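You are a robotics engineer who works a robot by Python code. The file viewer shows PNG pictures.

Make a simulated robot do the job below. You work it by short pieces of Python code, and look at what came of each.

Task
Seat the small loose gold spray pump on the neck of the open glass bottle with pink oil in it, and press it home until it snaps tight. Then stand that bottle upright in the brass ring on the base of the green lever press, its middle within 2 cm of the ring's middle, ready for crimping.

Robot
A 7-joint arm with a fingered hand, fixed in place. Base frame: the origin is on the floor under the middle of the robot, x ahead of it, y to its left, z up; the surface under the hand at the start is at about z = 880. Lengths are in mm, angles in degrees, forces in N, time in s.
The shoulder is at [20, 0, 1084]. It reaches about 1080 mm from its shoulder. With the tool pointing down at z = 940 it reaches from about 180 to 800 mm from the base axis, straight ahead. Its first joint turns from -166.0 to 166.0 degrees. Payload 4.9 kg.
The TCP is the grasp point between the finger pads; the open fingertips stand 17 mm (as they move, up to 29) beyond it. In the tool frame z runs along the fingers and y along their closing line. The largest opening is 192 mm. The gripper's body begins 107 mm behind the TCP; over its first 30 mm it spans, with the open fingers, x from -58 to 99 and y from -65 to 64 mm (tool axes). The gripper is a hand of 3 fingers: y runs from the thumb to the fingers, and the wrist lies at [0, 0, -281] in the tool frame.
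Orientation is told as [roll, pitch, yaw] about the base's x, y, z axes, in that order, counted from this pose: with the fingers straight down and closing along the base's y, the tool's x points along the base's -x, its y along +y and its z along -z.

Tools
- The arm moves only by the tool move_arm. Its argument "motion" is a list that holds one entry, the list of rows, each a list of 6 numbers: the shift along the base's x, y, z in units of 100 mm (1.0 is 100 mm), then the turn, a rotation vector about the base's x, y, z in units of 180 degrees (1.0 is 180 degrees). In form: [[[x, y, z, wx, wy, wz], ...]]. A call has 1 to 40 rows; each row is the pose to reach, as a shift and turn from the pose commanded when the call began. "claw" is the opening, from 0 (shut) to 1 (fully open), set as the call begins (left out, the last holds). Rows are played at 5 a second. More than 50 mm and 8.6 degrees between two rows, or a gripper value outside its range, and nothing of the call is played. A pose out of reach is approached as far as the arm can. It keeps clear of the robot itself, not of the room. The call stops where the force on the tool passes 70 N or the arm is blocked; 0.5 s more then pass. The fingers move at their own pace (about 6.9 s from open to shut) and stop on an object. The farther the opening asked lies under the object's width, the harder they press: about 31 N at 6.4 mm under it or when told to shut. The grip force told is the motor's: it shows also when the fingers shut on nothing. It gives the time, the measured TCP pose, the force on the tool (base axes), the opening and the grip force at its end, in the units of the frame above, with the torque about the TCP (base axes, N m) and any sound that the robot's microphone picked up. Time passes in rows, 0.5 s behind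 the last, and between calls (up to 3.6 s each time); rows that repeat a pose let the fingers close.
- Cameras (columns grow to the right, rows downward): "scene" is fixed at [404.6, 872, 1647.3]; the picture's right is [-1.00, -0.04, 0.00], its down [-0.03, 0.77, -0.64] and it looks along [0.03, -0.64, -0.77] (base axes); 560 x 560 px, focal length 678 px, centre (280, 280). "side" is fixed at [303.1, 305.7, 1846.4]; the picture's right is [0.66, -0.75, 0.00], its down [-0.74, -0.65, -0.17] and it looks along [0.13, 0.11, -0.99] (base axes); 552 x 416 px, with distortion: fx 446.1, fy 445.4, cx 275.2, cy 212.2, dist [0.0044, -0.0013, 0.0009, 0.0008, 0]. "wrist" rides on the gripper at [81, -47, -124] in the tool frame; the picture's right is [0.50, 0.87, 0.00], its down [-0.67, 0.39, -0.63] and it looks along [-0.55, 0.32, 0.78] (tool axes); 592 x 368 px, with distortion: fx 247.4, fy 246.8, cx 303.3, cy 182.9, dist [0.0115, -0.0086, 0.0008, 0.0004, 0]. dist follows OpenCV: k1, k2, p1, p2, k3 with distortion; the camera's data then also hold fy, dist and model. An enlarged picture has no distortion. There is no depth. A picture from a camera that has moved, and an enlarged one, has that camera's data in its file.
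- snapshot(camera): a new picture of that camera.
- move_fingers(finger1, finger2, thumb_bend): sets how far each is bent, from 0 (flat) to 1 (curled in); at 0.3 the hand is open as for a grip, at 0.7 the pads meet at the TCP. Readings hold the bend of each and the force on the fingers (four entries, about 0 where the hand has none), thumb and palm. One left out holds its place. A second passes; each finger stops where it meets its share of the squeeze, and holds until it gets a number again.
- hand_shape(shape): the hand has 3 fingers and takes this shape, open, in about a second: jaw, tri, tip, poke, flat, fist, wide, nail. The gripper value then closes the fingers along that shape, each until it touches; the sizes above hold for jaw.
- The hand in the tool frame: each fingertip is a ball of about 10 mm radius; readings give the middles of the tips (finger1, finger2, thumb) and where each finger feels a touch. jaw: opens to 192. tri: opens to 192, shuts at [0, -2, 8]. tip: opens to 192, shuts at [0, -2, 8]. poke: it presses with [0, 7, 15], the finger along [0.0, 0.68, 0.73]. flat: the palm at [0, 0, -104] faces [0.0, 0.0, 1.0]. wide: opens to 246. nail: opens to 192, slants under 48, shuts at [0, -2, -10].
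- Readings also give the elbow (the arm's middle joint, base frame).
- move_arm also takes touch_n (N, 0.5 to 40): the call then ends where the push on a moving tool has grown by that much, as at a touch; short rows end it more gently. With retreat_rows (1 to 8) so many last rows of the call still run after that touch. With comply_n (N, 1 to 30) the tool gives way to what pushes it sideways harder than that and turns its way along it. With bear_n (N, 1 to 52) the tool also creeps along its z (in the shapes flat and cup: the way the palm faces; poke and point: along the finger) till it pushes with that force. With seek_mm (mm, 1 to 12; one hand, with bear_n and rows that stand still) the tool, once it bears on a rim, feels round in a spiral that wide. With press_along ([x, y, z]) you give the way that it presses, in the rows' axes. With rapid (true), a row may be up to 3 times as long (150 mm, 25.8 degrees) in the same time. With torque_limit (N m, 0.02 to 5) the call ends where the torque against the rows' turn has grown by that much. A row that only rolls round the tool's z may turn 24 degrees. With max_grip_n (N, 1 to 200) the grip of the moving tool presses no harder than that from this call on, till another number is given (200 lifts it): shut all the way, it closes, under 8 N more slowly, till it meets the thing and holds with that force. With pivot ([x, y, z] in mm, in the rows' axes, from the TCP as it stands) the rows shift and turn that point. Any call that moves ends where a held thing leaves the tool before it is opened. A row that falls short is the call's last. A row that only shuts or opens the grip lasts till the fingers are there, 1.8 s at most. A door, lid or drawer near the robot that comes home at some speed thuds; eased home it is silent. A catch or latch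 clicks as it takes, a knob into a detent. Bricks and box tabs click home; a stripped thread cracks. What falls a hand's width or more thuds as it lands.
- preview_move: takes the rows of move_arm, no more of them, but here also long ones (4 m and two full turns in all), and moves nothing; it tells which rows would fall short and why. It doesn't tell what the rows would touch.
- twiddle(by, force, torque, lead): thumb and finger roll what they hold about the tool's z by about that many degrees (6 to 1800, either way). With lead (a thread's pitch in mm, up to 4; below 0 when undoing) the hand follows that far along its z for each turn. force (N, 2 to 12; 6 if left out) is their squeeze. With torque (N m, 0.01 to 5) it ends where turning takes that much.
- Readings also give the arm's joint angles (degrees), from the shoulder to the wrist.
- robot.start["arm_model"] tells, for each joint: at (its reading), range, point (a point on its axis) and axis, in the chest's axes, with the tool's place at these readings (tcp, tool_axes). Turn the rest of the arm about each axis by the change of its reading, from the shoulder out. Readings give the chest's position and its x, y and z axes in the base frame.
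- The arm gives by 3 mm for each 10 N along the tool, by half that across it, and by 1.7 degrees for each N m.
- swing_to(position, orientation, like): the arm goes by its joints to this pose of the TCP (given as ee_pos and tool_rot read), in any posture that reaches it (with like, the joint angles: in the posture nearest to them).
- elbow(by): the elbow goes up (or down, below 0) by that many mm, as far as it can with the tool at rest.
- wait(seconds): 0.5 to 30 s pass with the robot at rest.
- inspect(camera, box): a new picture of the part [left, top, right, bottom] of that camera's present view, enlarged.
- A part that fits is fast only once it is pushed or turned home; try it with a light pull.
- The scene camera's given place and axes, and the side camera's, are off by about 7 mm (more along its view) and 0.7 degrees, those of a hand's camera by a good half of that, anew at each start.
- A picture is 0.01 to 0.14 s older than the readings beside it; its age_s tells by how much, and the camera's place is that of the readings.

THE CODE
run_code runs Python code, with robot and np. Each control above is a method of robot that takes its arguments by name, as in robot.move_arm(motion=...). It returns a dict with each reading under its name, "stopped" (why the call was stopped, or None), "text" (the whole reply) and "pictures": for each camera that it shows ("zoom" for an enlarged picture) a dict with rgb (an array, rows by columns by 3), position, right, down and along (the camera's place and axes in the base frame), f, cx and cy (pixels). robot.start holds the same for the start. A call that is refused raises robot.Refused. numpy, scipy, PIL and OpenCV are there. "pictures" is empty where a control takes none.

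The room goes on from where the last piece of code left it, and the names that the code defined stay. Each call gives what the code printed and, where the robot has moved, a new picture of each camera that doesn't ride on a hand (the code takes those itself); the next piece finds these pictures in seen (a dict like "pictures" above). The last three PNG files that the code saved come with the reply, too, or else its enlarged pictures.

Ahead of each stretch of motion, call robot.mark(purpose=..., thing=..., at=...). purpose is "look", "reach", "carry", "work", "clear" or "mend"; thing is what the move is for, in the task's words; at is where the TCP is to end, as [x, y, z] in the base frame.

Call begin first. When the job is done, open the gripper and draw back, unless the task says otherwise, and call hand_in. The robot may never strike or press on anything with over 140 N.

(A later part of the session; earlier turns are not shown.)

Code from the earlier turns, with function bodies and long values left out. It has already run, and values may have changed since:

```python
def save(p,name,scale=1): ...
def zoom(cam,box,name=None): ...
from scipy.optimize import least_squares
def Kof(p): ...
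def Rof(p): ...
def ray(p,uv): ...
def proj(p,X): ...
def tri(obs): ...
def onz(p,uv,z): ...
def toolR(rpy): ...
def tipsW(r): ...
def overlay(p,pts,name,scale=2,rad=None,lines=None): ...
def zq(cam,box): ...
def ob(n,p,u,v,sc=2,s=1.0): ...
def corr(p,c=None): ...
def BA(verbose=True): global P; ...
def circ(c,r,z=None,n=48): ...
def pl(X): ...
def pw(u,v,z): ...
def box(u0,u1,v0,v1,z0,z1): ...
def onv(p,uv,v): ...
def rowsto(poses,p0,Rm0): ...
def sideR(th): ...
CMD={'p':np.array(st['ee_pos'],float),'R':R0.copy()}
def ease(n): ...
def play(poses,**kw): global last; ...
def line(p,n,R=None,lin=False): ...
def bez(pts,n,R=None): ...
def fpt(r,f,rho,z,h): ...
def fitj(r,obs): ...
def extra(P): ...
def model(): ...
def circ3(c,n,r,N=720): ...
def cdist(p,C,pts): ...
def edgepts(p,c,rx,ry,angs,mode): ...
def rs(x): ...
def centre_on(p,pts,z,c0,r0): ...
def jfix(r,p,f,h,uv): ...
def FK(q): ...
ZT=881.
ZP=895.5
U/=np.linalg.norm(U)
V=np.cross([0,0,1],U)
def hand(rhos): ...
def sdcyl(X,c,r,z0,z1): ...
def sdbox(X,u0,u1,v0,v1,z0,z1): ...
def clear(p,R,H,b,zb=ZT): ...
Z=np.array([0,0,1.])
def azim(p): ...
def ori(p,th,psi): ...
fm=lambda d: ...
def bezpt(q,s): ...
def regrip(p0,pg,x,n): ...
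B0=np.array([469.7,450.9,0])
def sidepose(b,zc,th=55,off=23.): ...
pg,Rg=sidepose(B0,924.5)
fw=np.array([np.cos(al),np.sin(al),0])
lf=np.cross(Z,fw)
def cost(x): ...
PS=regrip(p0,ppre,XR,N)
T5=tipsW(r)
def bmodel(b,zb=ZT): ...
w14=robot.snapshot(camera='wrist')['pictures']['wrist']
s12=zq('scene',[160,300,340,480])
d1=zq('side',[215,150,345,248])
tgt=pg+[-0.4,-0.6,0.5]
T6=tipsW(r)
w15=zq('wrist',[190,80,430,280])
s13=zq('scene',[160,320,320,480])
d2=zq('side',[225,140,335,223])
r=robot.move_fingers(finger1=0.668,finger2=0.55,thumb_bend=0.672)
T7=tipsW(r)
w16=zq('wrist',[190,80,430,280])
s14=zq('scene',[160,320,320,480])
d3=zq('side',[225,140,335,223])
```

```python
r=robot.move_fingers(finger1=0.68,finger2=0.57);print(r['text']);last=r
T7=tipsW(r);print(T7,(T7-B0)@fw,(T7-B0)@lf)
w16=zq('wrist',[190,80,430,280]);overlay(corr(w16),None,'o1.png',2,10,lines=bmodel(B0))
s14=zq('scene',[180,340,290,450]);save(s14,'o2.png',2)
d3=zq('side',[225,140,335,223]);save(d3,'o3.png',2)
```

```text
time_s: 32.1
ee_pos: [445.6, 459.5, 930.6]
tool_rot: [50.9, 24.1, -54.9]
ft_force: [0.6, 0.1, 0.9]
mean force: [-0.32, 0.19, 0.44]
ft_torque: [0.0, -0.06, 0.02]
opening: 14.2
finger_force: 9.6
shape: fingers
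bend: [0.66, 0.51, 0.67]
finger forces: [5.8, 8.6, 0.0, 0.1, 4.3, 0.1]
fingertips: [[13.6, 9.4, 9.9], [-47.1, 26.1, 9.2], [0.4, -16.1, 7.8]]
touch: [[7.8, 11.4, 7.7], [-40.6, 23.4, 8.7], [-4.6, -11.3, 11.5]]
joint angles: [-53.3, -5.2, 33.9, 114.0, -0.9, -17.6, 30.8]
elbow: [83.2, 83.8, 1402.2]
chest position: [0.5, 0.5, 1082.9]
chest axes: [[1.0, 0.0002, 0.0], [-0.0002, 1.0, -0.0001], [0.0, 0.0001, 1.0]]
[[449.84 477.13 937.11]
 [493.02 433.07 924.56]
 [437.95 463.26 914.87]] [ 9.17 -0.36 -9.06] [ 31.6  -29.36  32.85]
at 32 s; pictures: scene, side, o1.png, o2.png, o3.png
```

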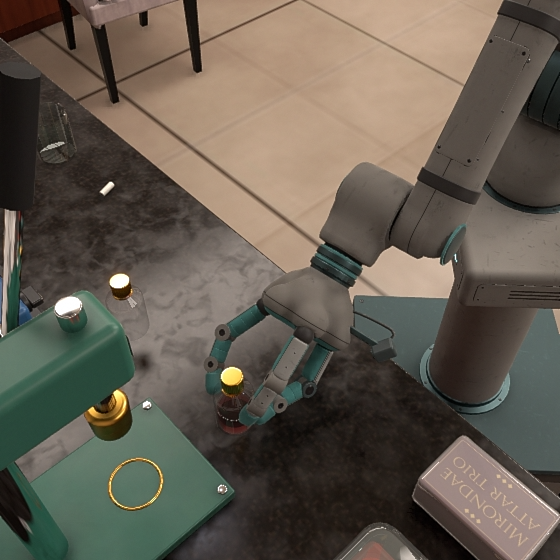

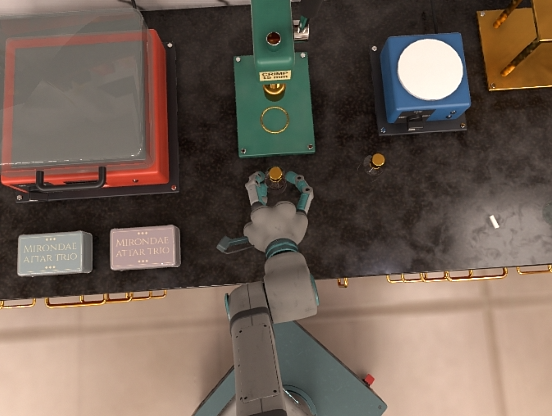

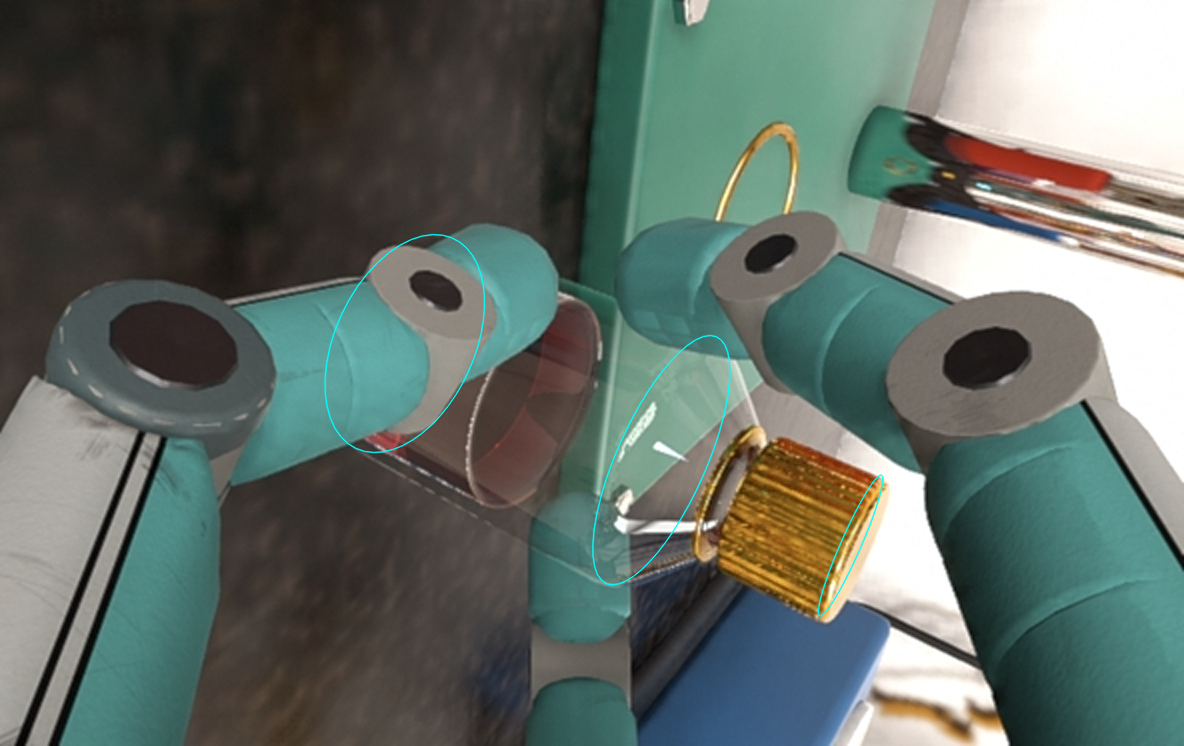

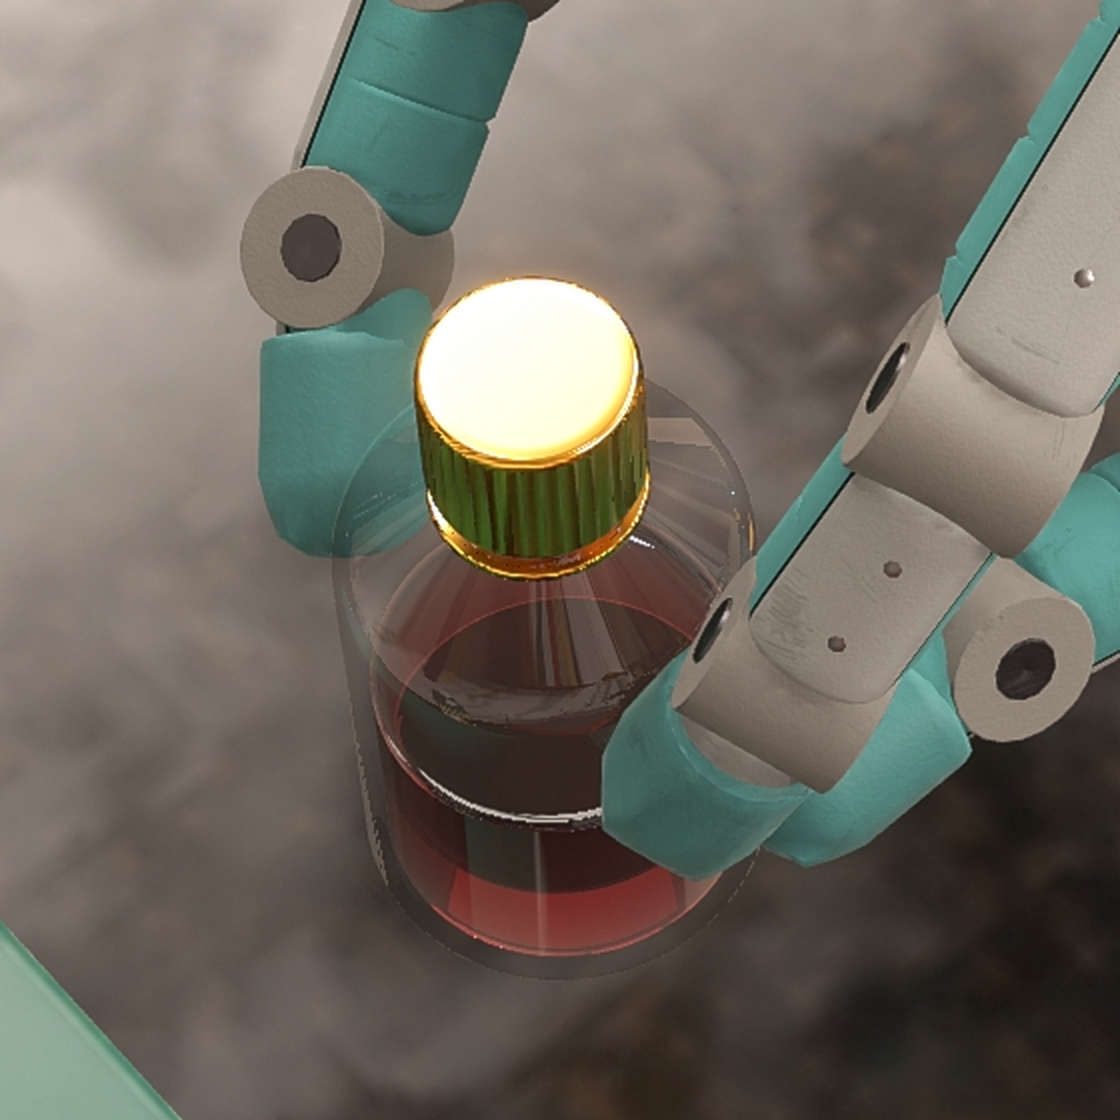

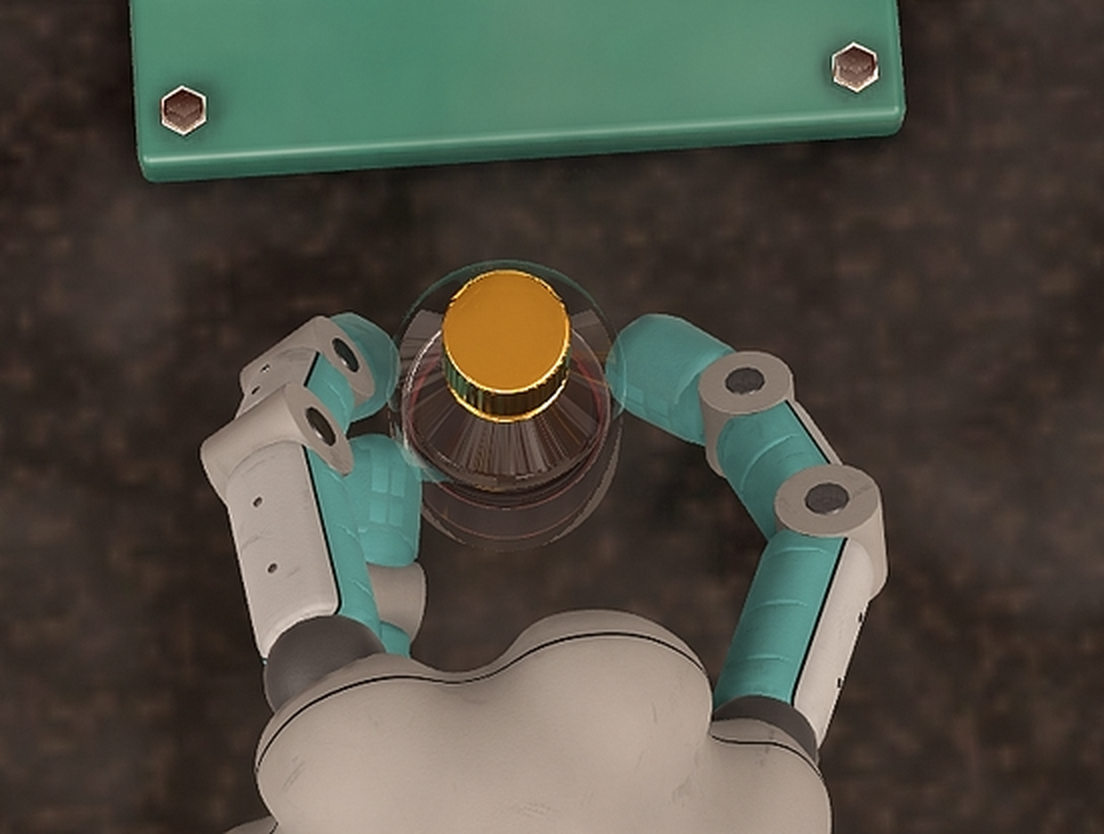

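```python
cap,e=tri([(corr(s14),(528/2,372/2)),(corr(d3),(506/2,330/2))]);print(cap,e)
B1=np.array([cap[0],cap[1],ZT]);bt=CMD['R'].T@(B1-CMD['p']);print(bt)
def pose_for(bb):
    p=bb-CMD['R']@bt
    for _ in range(5): R=ori(p,55,0);p=bb-R@bt
    return p,R
rg=P['ring'];end=np.array([rg[0],rg[1],ZP+9])
bs=[bezpt([B1,B1+[0,0,36],B1*.5+end*.5+[0,0,22],end+[0,0,9],end],s) for s in ease(18)]
PS=[pose_for(b) for b in bs];Hh=hand([16.5,54,16.5])
for b,(p,R) in zip(bs,PS): print(pl(b),fm(clear(p,R,Hh,b,b[2])))
print(robot.preview_move(motion=[rowsto(PS,CMD['p'],CMD['R'])])['text'])
fin=pose_for(np.array([rg[0],rg[1],ZP]))[0]
assert all(b[2]>903 for b in bs if pl(b)[0]>-112)
robot.mark(purpose='carry',thing='glass bottle with pink oil',at=[float(x) for x in fin])
r=play(PS)
L=bmodel(end,end[2])+[circ(rg,31)]
w17=zq('wrist',[190,80,430,280]);overlay(corr(w17),None,'o1.png',2,10,lines=L)
s15=zq('scene',[70,400,210,540]);overlay(corr(s15),None,'o2.png',2,10,lines=L)
d4=zq('side',[220,65,330,148]);overlay(corr(d4),None,'o3.png',2,10,lines=L)
```

```text
[469.54 452.59 980.87] [0.07 0.07]
[-36.35 -19.32  35.86]
[-144.85    7.34  882.08] {'bottle': -4.2, 'table': 14.0, 'plate': 59.1, 'die': 142.3, 'head': 178.5}
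[-144.49    7.32  885.14] {'bottle': -4.2, 'table': 17.1, 'plate': 60.0, 'die': 140.5, 'head': 176.1}
[-143.02    7.25  889.66] {'bottle': -4.2, 'table': 21.6, 'plate': 60.9, 'die': 137.2, 'head': 172.0}
[-139.4     7.06  894.95] {'bottle': -4.2, 'table': 26.9, 'plate': 60.6, 'die': 131.7, 'head': 165.7}
[-132.66    6.72  900.24] {'bottle': -4.2, 'table': 32.2, 'plate': 58.7, 'die': 123.5, 'head': 157.1}
[-122.24    6.19  904.92] {'bottle': -4.2, 'table': 36.9, 'plate': 54.9, 'die': 112.4, 'head': 146.2}
[-108.15    5.48  908.56] {'bottle': -4.2, 'table': 40.5, 'plate': 50.3, 'die': 98.7, 'head': 133.5}
[-91.12   4.62 910.99] {'bottle': -4.2, 'table': 43.0, 'plate': 41.8, 'die': 83.4, 'head': 120.3}
[-72.44   3.67 912.25] {'bottle': -4.2, 'table': 44.2, 'plate': 35.7, 'die': 68.2, 'head': 108.1}
[-53.76   2.72 912.51] {'bottle': -4.2, 'table': 44.5, 'plate': 29.4, 'die': 54.0, 'head': 98.7}
[-36.72   1.86 911.99] {'bottle': -4.2, 'table': 44.0, 'plate': 25.5, 'die': 42.1, 'head': 90.3}
[-22.64   1.15 910.95] {'bottle': -4.2, 'table': 42.9, 'plate': 24.4, 'die': 33.4, 'head': 80.0}
[-12.21   0.62 909.6 ] {'bottle': -4.2, 'table': 41.6, 'plate': 23.1, 'die': 28.1, 'head': 73.5}
[ -5.48   0.28 908.12] {'bottle': -4.2, 'table': 40.1, 'plate': 21.6, 'die': 24.9, 'head': 70.2}
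[ -1.86   0.09 906.71] {'bottle': -4.2, 'table': 38.7, 'plate': 20.2, 'die': 23.6, 'head': 69.1}
[ -0.39   0.02 905.54] {'bottle': -4.2, 'table': 37.5, 'plate': 19.0, 'die': 23.4, 'head': 69.2}
[ -0.02   0.   904.77] {'bottle': -4.2, 'table': 36.7, 'plate': 18.2, 'die': 23.6, 'head': 69.6}
[  0.    0.  904.5] {'bottle': -4.2, 'table': 36.5, 'plate': 18.0, 'die': 23.7, 'head': 69.8}
every row is in reach
fingertips at the last pose, as now bent (base frame): [[558.0, 575.0, 961.0], [600.0, 529.0, 948.0], [547.0, 561.0, 938.0]]
time_s: 36.0
ee_pos: [555.2, 558.1, 954.0]
tool_rot: [51.2, 24.0, -56.7]
ft_force: [-0.4, -0.9, -2.2]
ft_torque: [0.03, 0.02, 0.0]
opening: 13.6
finger_force: 9.5
shape: fingers
bend: [0.67, 0.51, 0.68]
finger forces: [5.8, 9.4, 0.0, 0.0, 4.1, 0.0]
fingertips: [[14.3, 9.2, 9.2], [-47.6, 25.2, 7.6], [0.4, -16.1, 7.8]]
touch: [[7.4, 11.1, 6.9], [-41.5, 22.3, 8.4], [-5.2, -10.7, 11.1]]
joint angles: [-51.2, 14.3, 28.7, 88.6, -0.3, -6.7, 29.9]
elbow: [143.7, 152.1, 1366.3]
joints allow a turn about the tool's z of: [140.0, -200.0]
chest position: [0.6, 0.5, 1082.9]
chest axes: [[1.0, 0.0002, -0.0001], [-0.0002, 1.0, -0.0001], [0.0001, 0.0001, 1.0]]
at 36 s; pictures: scene, side, o1.png, o2.png, o3.png
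```

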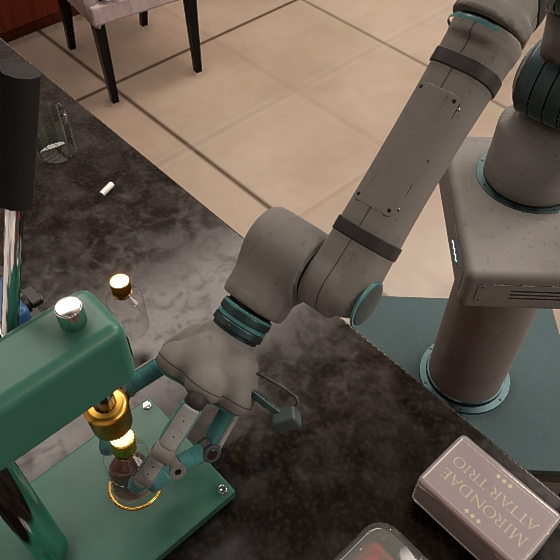

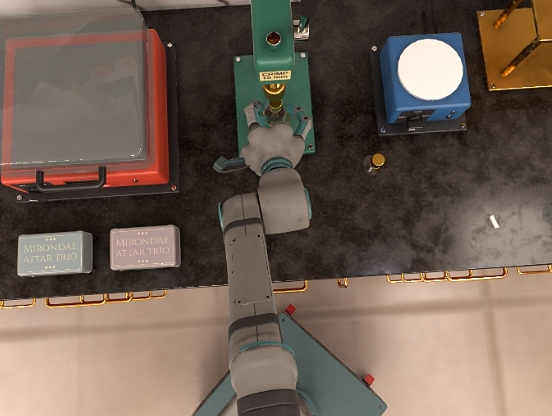

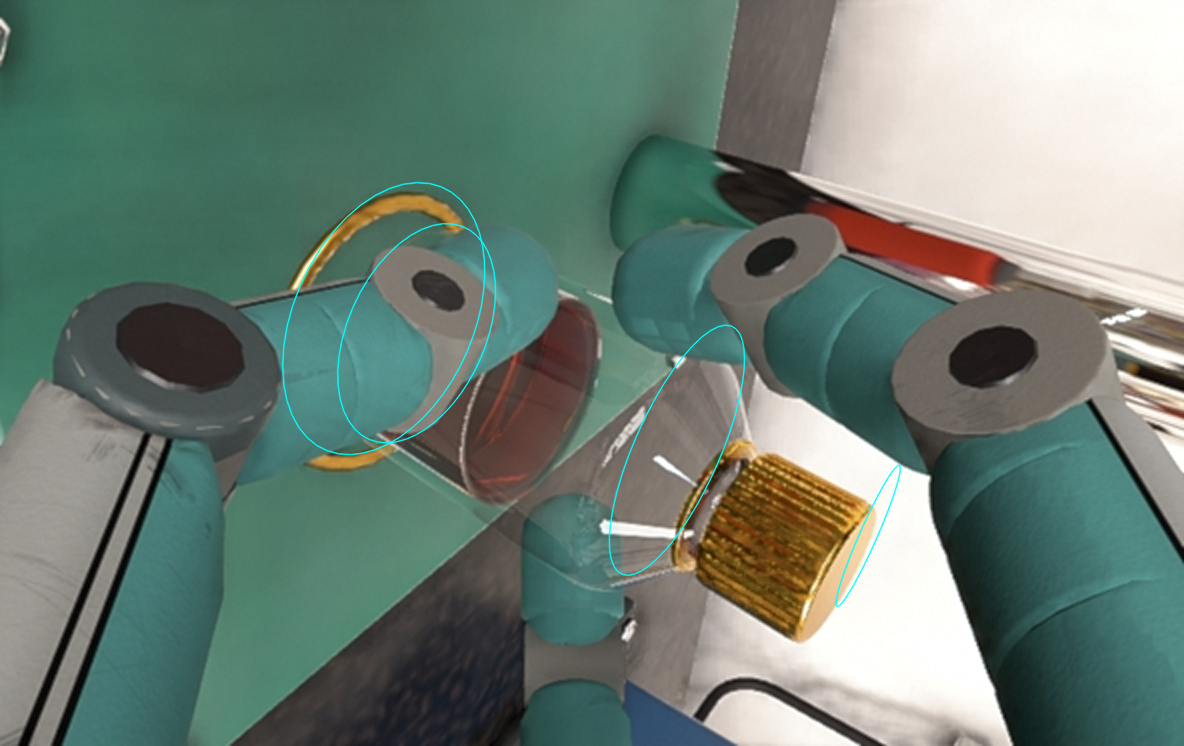

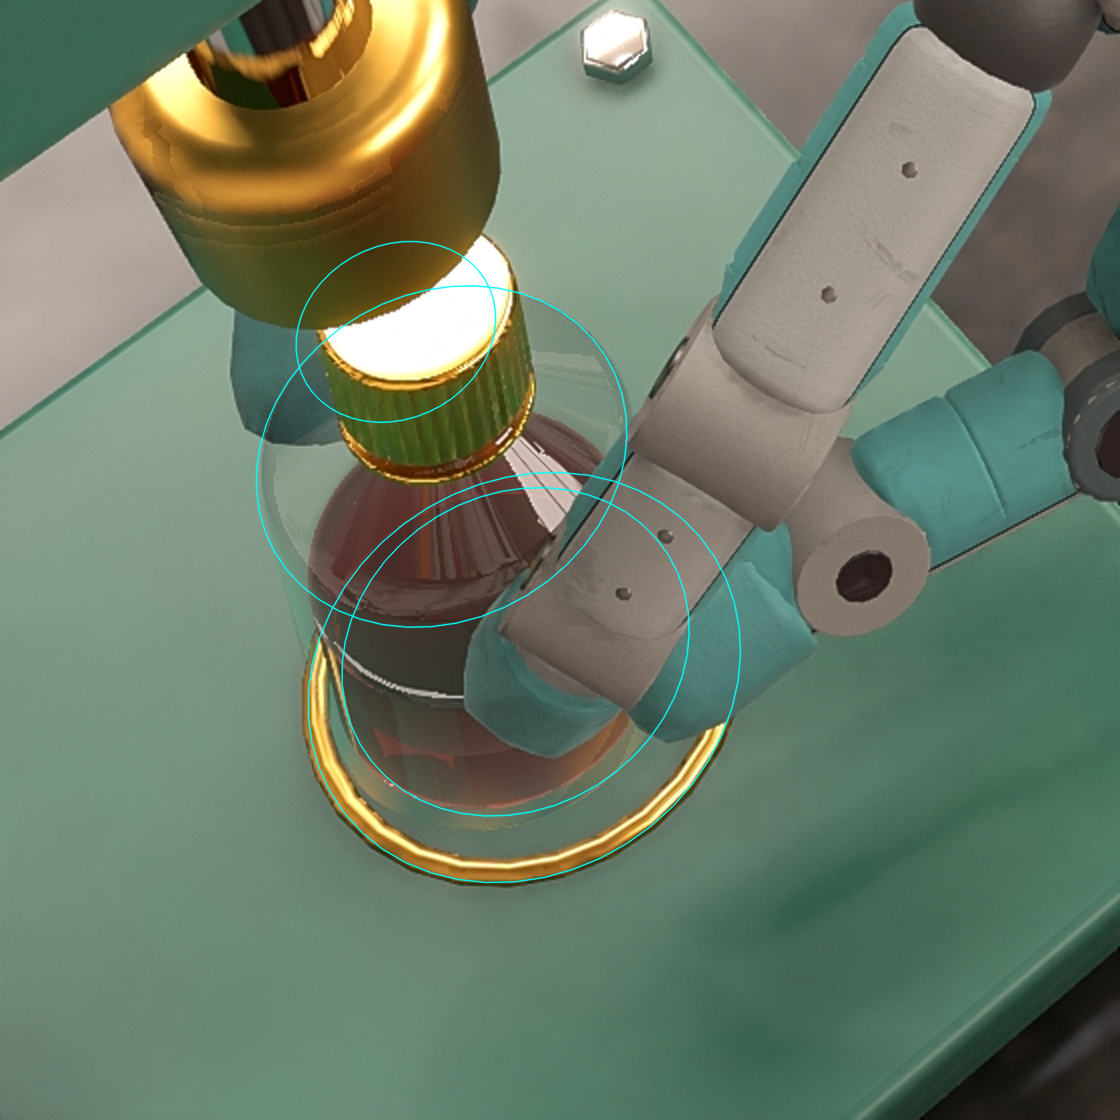

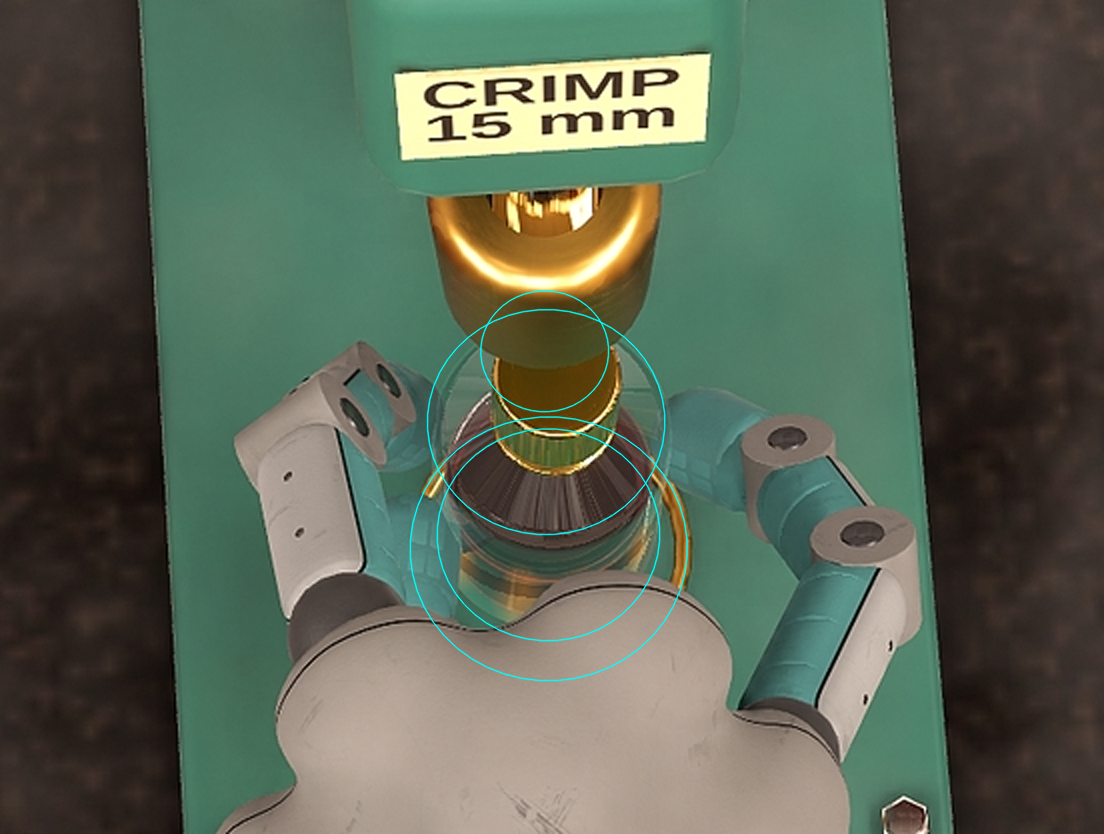

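```python
S15,D4,W17=corr(s15),corr(d4),corr(w17)
tS=[(320,335),(345,373),(400,391),(460,377),(500,338),(516,290),(508,255),(488,233)]
tD=[(494,378),(498,402),(520,427),(558,437),(597,424),(617,398),(621,372),(615,348)]
bS=[(355,770),(400,812),(480,829),(560,810),(640,745)]
def rs(x):
    n=np.array([x[3]-1,x[4]-1,1.]);n/=np.linalg.norm(n);c=x[:3]
    T=circ3(c,n,12.7);B=circ3(c-n*98.5,n,24.5)
    return np.r_[cdist(S15,T,tS),cdist(D4,T,tD),cdist(S15,B,bS)]
s=least_squares(rs,[rg[0],rg[1],1003,1,1],diff_step=1e-4);x=s.x
n=np.array([x[3]-1,x[4]-1,1.]);n/=np.linalg.norm(n);bb=x[:3]-n*99.5
print('cap',pl(x[:3]),'bottom',pl(bb),'lean u,v',np.degrees([n@U,n@V]),np.abs(s.fun).mean())
print('grip-height centre',pl(bb+n*44))
L=[circ3(bb,n,24.7),circ3(bb+63*n,n,24.7),circ3(bb+76*n,n,13),circ3(x[:3],n,12.7)]
overlay(S15,None,'o1.png',2,lines=L);overlay(W17,None,'o2.png',2,lines=L)
```

```text
cap [  -4.59   -2.23 1001.35] bottom [  3.12   0.16 902.18] lean u,v [-4.44 -1.38] 0.18122319392995478
grip-height centre [ -0.29  -0.89 946.03]
at 36 s; pictures: o1.png, o2.png
```

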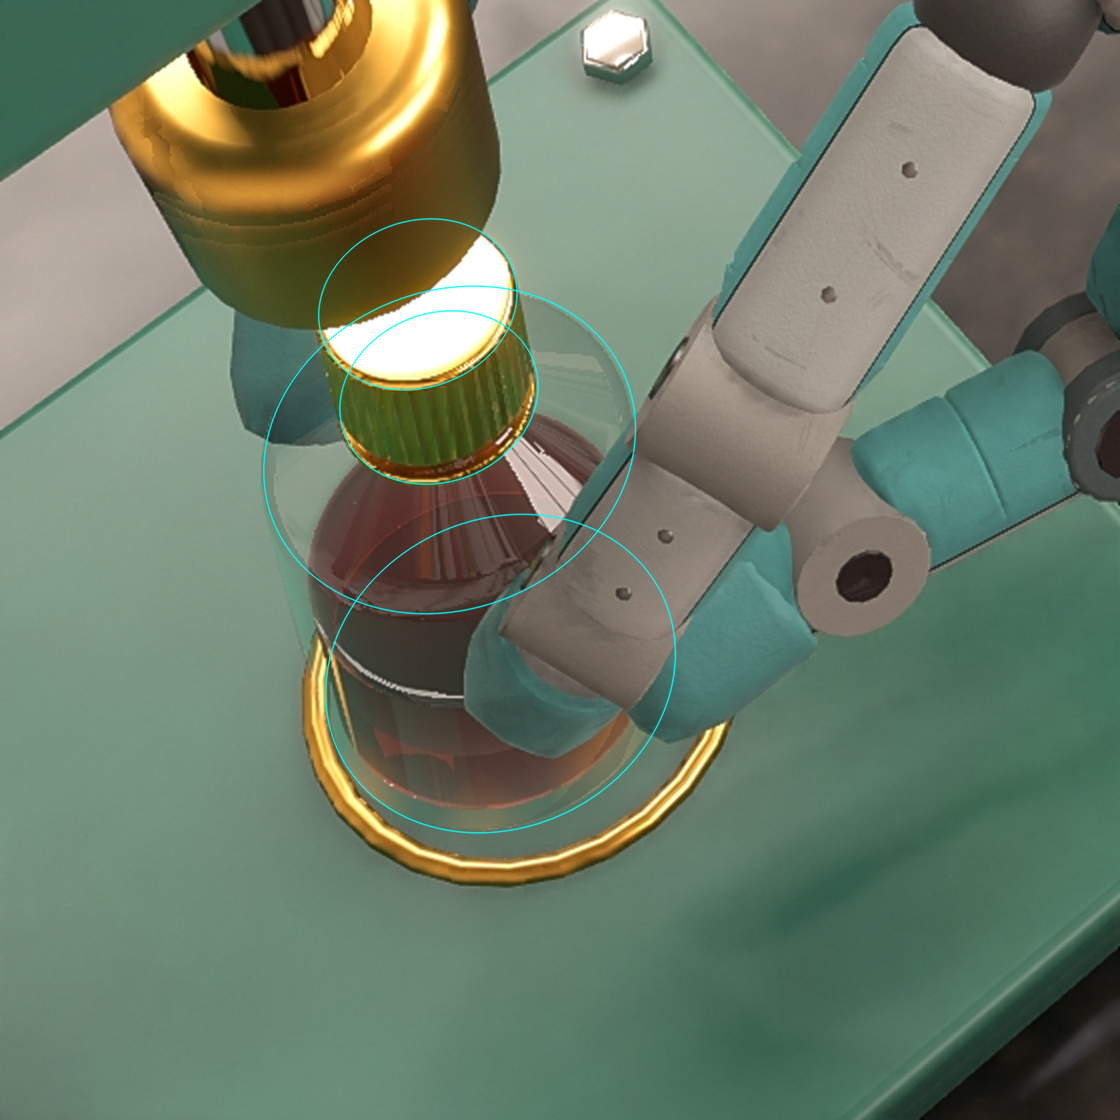

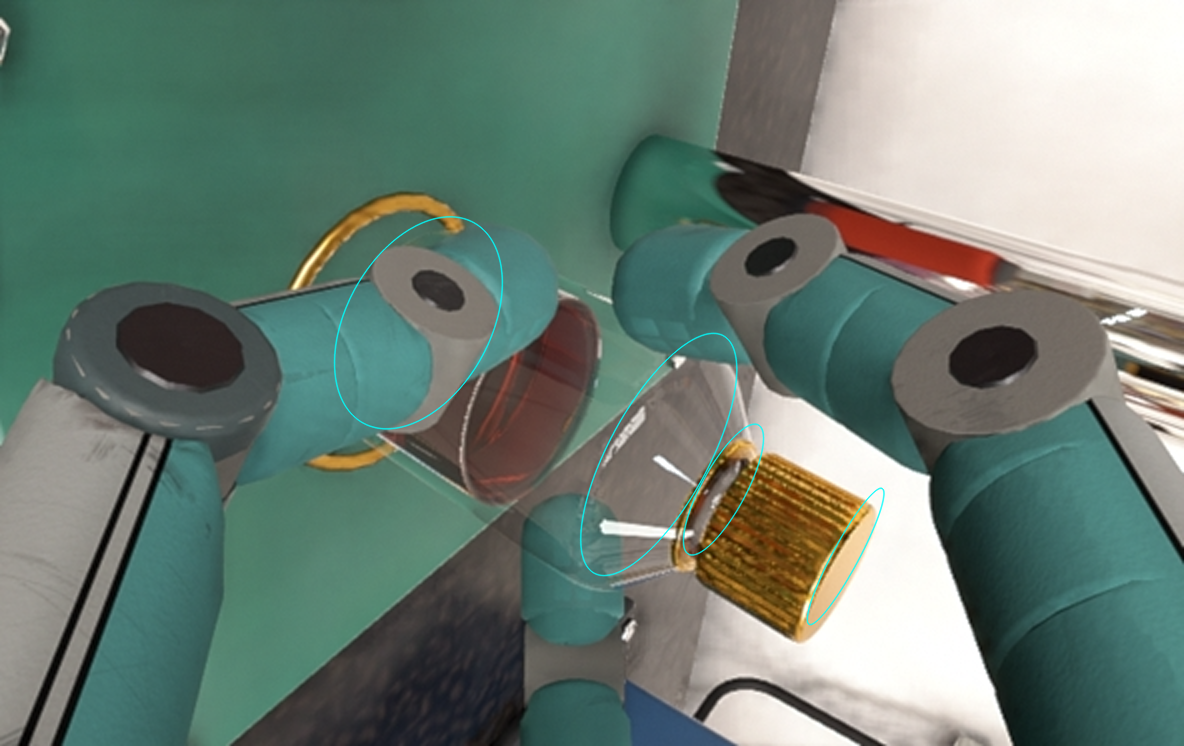

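```python
bt2=CMD['R'].T@(bb-CMD['p']);nt=CMD['R'].T@n
def pose2(b,th,psi):
    p=CMD['p'].copy()
    for _ in range(5): R=ori(p,th,psi);p=b-R@bt2
    return p,R
so=least_squares(lambda y:(pose2(rg,y[0],y[1])[1]@nt)[:2],[52,0]);th2,psi2=so.x;print(so.x)
PS=[]
for s_,z in zip([.2,.55,.85,1,1,1,1,1],[902,901.2,900,898.5,897,895.5,894.2,893]):
    b=bb+(rg-bb)*s_;b[2]=z;PS.append(pose2(b,55+(th2-55)*s_,psi2*s_));print(PS[-1][0],fm(clear(*PS[-1],Hh,b,z)))
robot.mark(purpose='carry',thing='glass bottle with pink oil',at=[float(x) for x in PS[-3][0]])
r=play(PS,touch_n=3.5)
if r['stopped']: CMD['R']=PS[-1][1];CMD['p'][:2]=PS[-1][0][:2]
L=bmodel(rg,ZP)+[circ(rg,31)]
w18=zq('wrist',[190,80,430,280]);overlay(corr(w18),None,'o1.png',2,10,lines=L)
s16=zq('scene',[70,400,210,540]);overlay(corr(s16),None,'o2.png',2,10,lines=L)
d5=zq('side',[220,65,330,148]);overlay(corr(d5),None,'o3.png',2,10,lines=L)
```

```text
[50.44  1.15]
[554.16 556.54 953.6 ] {'bottle': -4.1, 'table': 36.8, 'plate': 18.3, 'die': 23.7, 'head': 67.9}
[554.08 556.92 952.99] {'bottle': -3.6, 'table': 36.9, 'plate': 18.4, 'die': 23.9, 'head': 65.1}
[554.01 557.25 951.91] {'bottle': -3.2, 'table': 36.4, 'plate': 17.9, 'die': 24.5, 'head': 62.9}
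[553.98 557.41 950.47] {'bottle': -3.3, 'table': 35.3, 'plate': 16.8, 'die': 24.8, 'head': 62.2}
[553.98 557.41 948.97] {'bottle': -3.3, 'table': 33.8, 'plate': 15.3, 'die': 25.3, 'head': 63.3}
[553.98 557.41 947.47] {'bottle': -3.3, 'table': 32.3, 'plate': 13.8, 'die': 25.8, 'head': 64.4}
[553.98 557.41 946.17] {'bottle': -3.3, 'table': 31.0, 'plate': 12.5, 'die': 26.4, 'head': 65.3}
[553.98 557.41 944.97] {'bottle': -3.3, 'table': 29.8, 'plate': 11.3, 'die': 26.9, 'head': 66.2}
time_s: 38.1
ee_pos: [553.5, 558.9, 948.4]
tool_rot: [47.1, 21.9, -57.9]
ft_force: [1.0, 0.5, 1.8]
ft_torque: [0.02, 0.02, 0.01]
opening: 14.3
finger_force: 6.4
shape: fingers
bend: [0.67, 0.52, 0.65]
finger forces: [3.7, 6.7, 0.0, 0.1, 2.3, 0.0]
fingertips: [[16.8, 5.8, 7.9], [-46.5, 24.7, 8.2], [-0.8, -20.3, 7.0]]
touch: [[7.4, 7.6, 6.0], [-38.6, 21.3, 8.1], [-4.6, -13.7, 10.4]]
joint angles: [-51.4, 23.9, 11.2, 95.7, 2.7, -1.5, 26.2]
elbow: [151.4, 162.8, 1372.4]
joints allow a turn about the tool's z of: [170.0, -340.0]
chest position: [0.5, 0.5, 1082.9]
chest axes: [[1.0, 0.0002, 0.0], [-0.0002, 1.0, -0.0001], [0.0, 0.0001, 1.0]]
at 38 s; pictures: scene, side, o1.png, o2.png, o3.png
```

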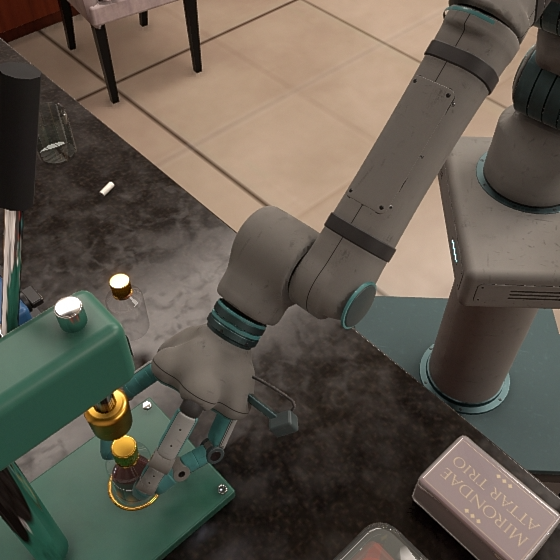

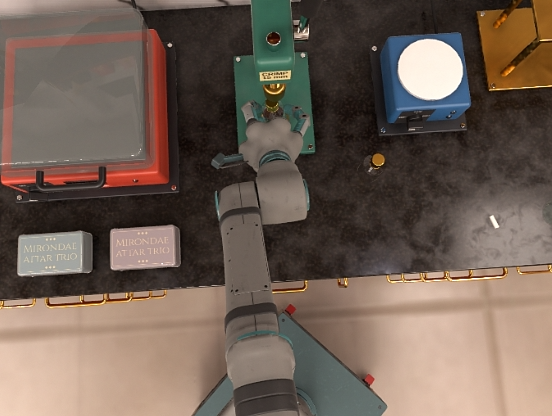

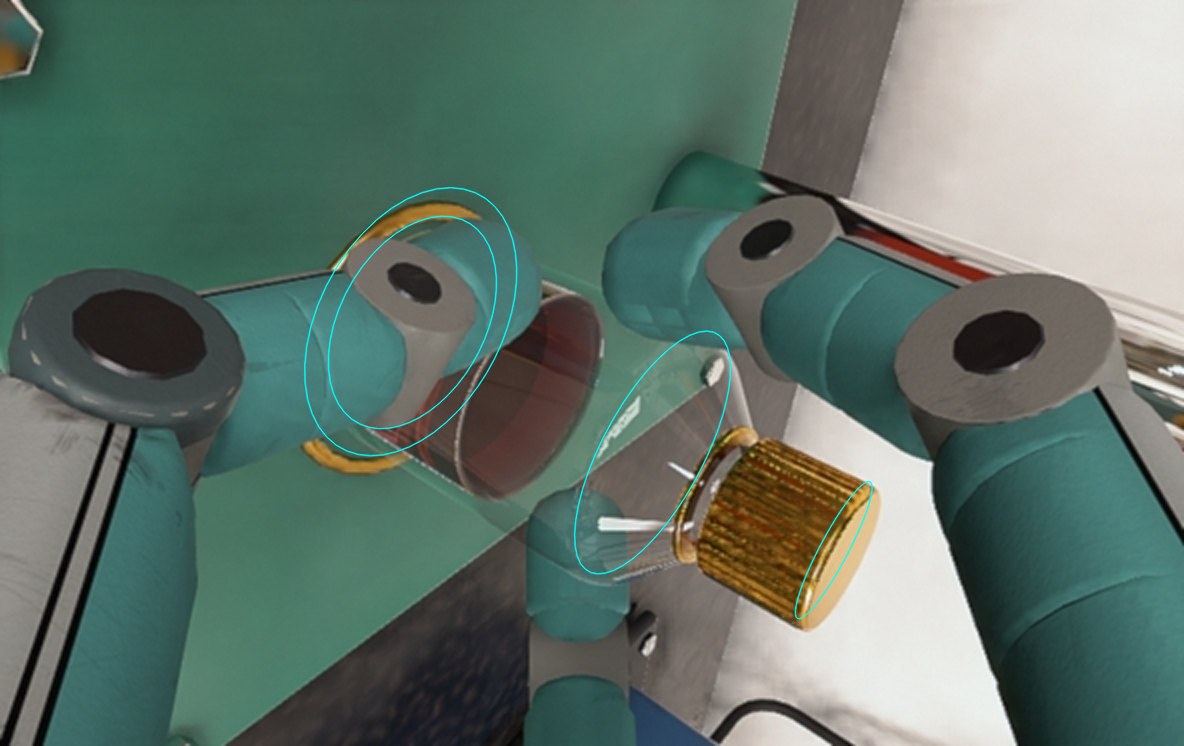

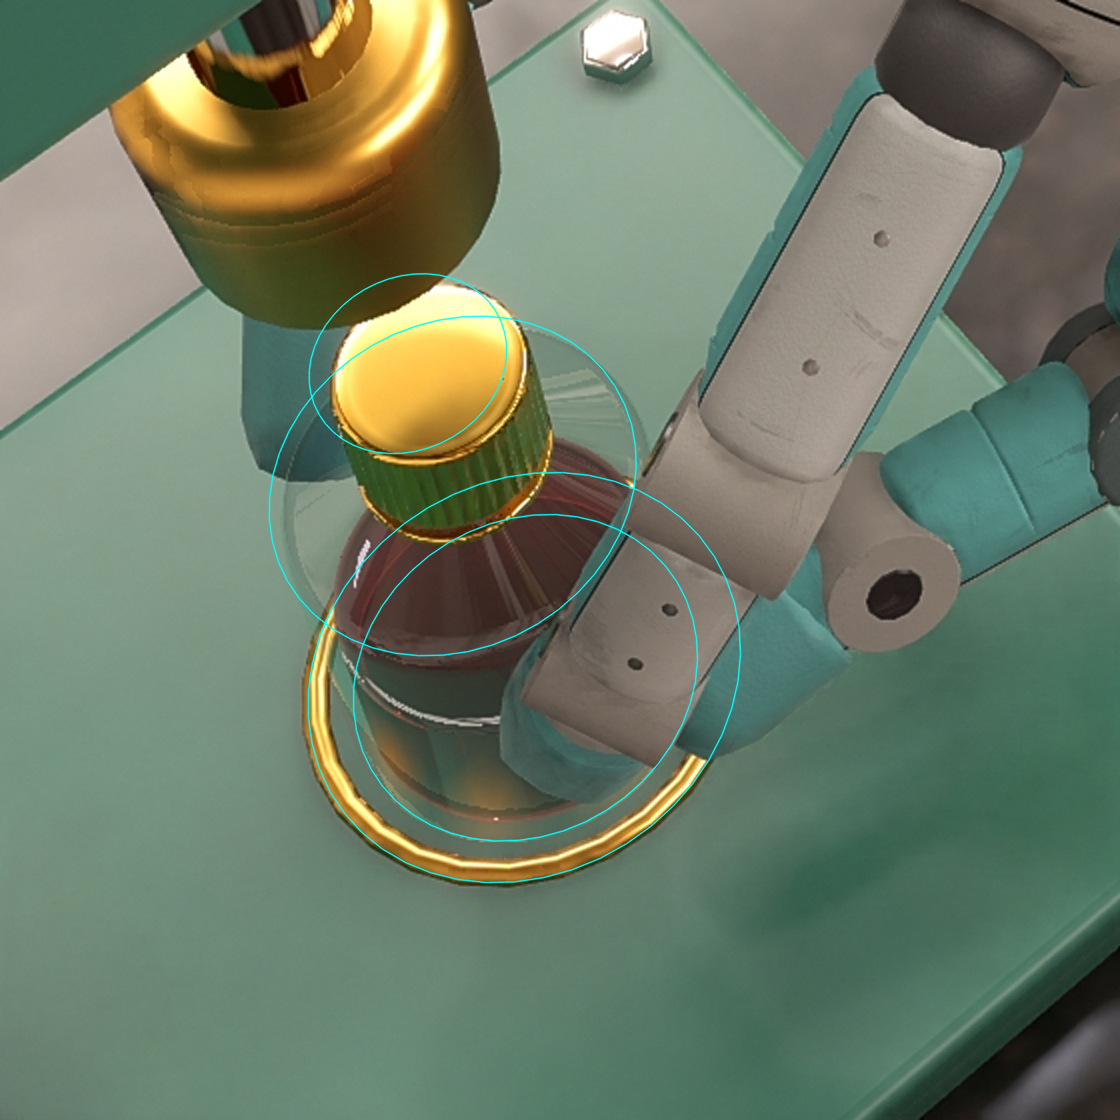

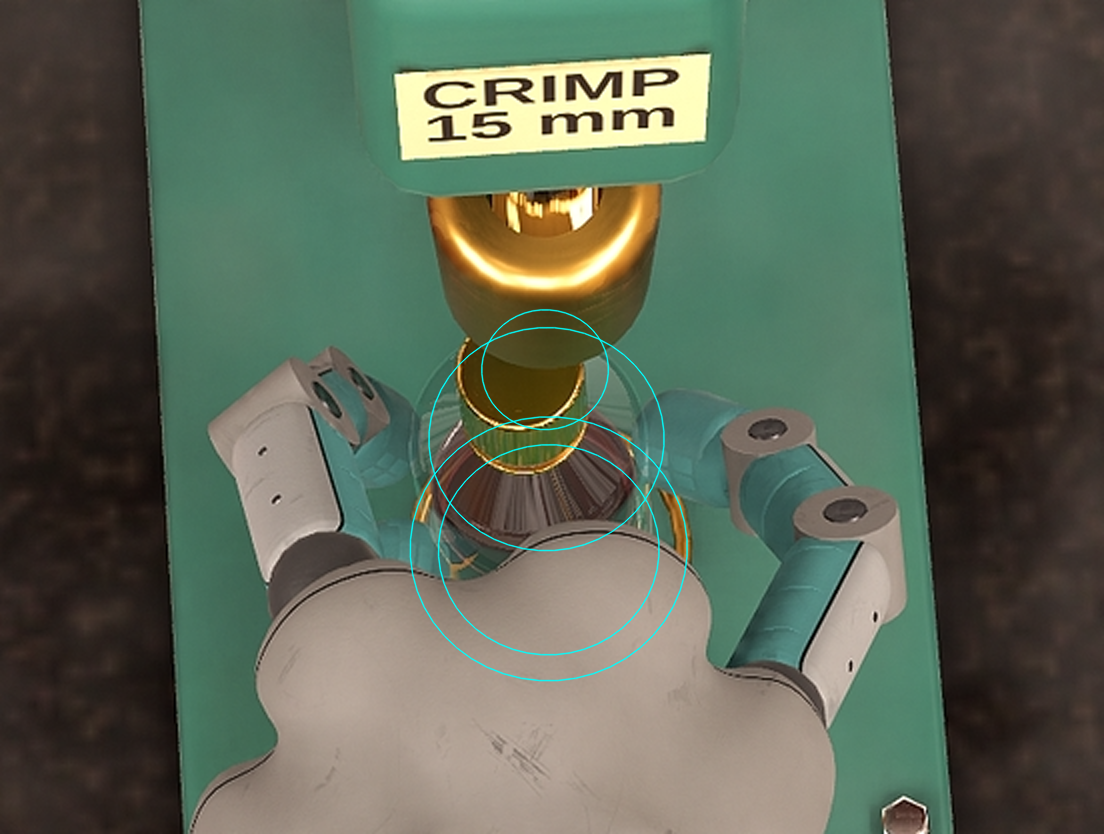

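```python
al=azim(CMD['p']);fw2=np.array([np.cos(al),np.sin(al),0]);lf2=np.cross(Z,fw2)
pend=CMD['p']-150*fw2+85*Z
robot.mark(purpose='clear',thing='glass bottle with pink oil',at=[float(x) for x in pend])
r=robot.move_fingers(finger1=0.625,finger2=0.43,thumb_bend=0.63);print(r['text']);last=r
T8=tipsW(r);print(T8,np.linalg.norm(T8[:,:2]-rg[:2],axis=1),(T8-rg)@fw2,(T8-rg)@lf2)
w19=zq('wrist',[190,80,430,280]);overlay(corr(w19),None,'o1.png',2,10,lines=L)
s17=zq('scene',[70,400,210,540]);overlay(corr(s17),None,'o2.png',2,10,lines=L)
d6=zq('side',[220,65,330,148]);overlay(corr(d6),None,'o3.png',2,10,lines=L)
c=CMD['p'];Hr=hand(np.linalg.norm(np.array(r['fingertips'])[:,:2],axis=1))
PS=[]
for s_ in ease(15):
    p=bezpt([c,c-35*fw2+14*Z+7*lf2,c-100*fw2+40*Z+4*lf2,pend],s_);PS.append((p,ori(p,th2,psi2)));print(p,fm(clear(*PS[-1],Hr,rg,ZP)))
```

```text
time_s: 39.2
ee_pos: [552.8, 558.5, 946.1]
tool_rot: [46.8, 21.7, -57.9]
ft_force: [-0.9, 0.3, -0.2]
mean force: [0.1, 0.22, 0.25]
ft_torque: [0.01, 0.02, 0.0]
opening: 32.7
finger_force: 0.2
shape: fingers
bend: [0.62, 0.43, 0.62]
finger forces: [0.1, 0.0, 0.0, 0.1, 0.1, 0.0]
fingertips: [[24.2, 14.1, 8.1], [-64.8, 37.4, 6.5], [0.2, -27.4, 6.9]]
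joint angles: [-51.4, 24.0, 11.3, 95.7, 2.7, -1.6, 26.2]
elbow: [148.6, 165.5, 1372.8]
chest position: [0.6, 0.5, 1082.9]
chest axes: [[1.0, 0.0002, -0.0001], [-0.0002, 1.0, -0.0001], [0.0001, 0.0001, 1.0]]
[[554.96 584.33 959.45]
 [614.98 516.47 943.34]
 [536.22 559.1  923.23]] [40.88 50.57 41.87] [ 13.    -2.43 -18.41] [ 38.76 -50.51  37.61]
[553.08 556.65 945.43] {'bottle': 4.4, 'table': 25.7, 'plate': 7.2, 'die': 27.1, 'head': 66.7}
[550.37 554.28 946.85] {'bottle': 4.2, 'table': 27.2, 'plate': 8.7, 'die': 28.7, 'head': 68.1}
[545.86 550.07 949.31] {'bottle': 4.7, 'table': 29.6, 'plate': 11.1, 'die': 30.1, 'head': 70.0}
[539.6  543.78 952.93] {'bottle': 7.4, 'table': 33.2, 'plate': 14.7, 'die': 33.0, 'head': 72.8}
[531.74 535.29 957.83] {'bottle': 13.5, 'table': 38.1, 'plate': 19.6, 'die': 36.8, 'head': 77.6}
[522.58 524.7  964.06] {'bottle': 23.5, 'table': 44.4, 'plate': 27.8, 'die': 42.0, 'head': 84.9}
[512.55 512.42 971.62] {'bottle': 37.0, 'table': 51.9, 'plate': 38.4, 'die': 48.4, 'head': 85.7}
[502.2  499.13 980.32] {'bottle': 53.0, 'table': 60.6, 'plate': 50.9, 'die': 56.0, 'head': 87.2}
[492.12 485.68 989.84] {'bottle': 69.2, 'table': 70.1, 'plate': 66.3, 'die': 66.7, 'head': 91.4}
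[482.86 472.94 999.67] {'bottle': 84.6, 'table': 80.0, 'plate': 82.8, 'die': 78.2, 'head': 97.8}
[ 474.89  461.69 1009.16] {'bottle': 98.9, 'table': 89.5, 'plate': 98.5, 'die': 89.1, 'head': 104.8}
[ 468.5   452.52 1017.59] {'bottle': 111.2, 'table': 97.9, 'plate': 111.9, 'die': 98.3, 'head': 110.3}
[ 463.88  445.8  1024.24] {'bottle': 120.4, 'table': 104.5, 'plate': 122.1, 'die': 105.4, 'head': 114.3}
[ 461.1   441.72 1028.5 ] {'bottle': 126.2, 'table': 108.8, 'plate': 128.5, 'die': 110.0, 'head': 116.5}
[ 460.18  440.36 1029.97] {'bottle': 128.2, 'table': 110.3, 'plate': 130.6, 'die': 111.5, 'head': 117.3}
at 39 s; pictures: scene, side, o1.png, o2.png, o3.png
```

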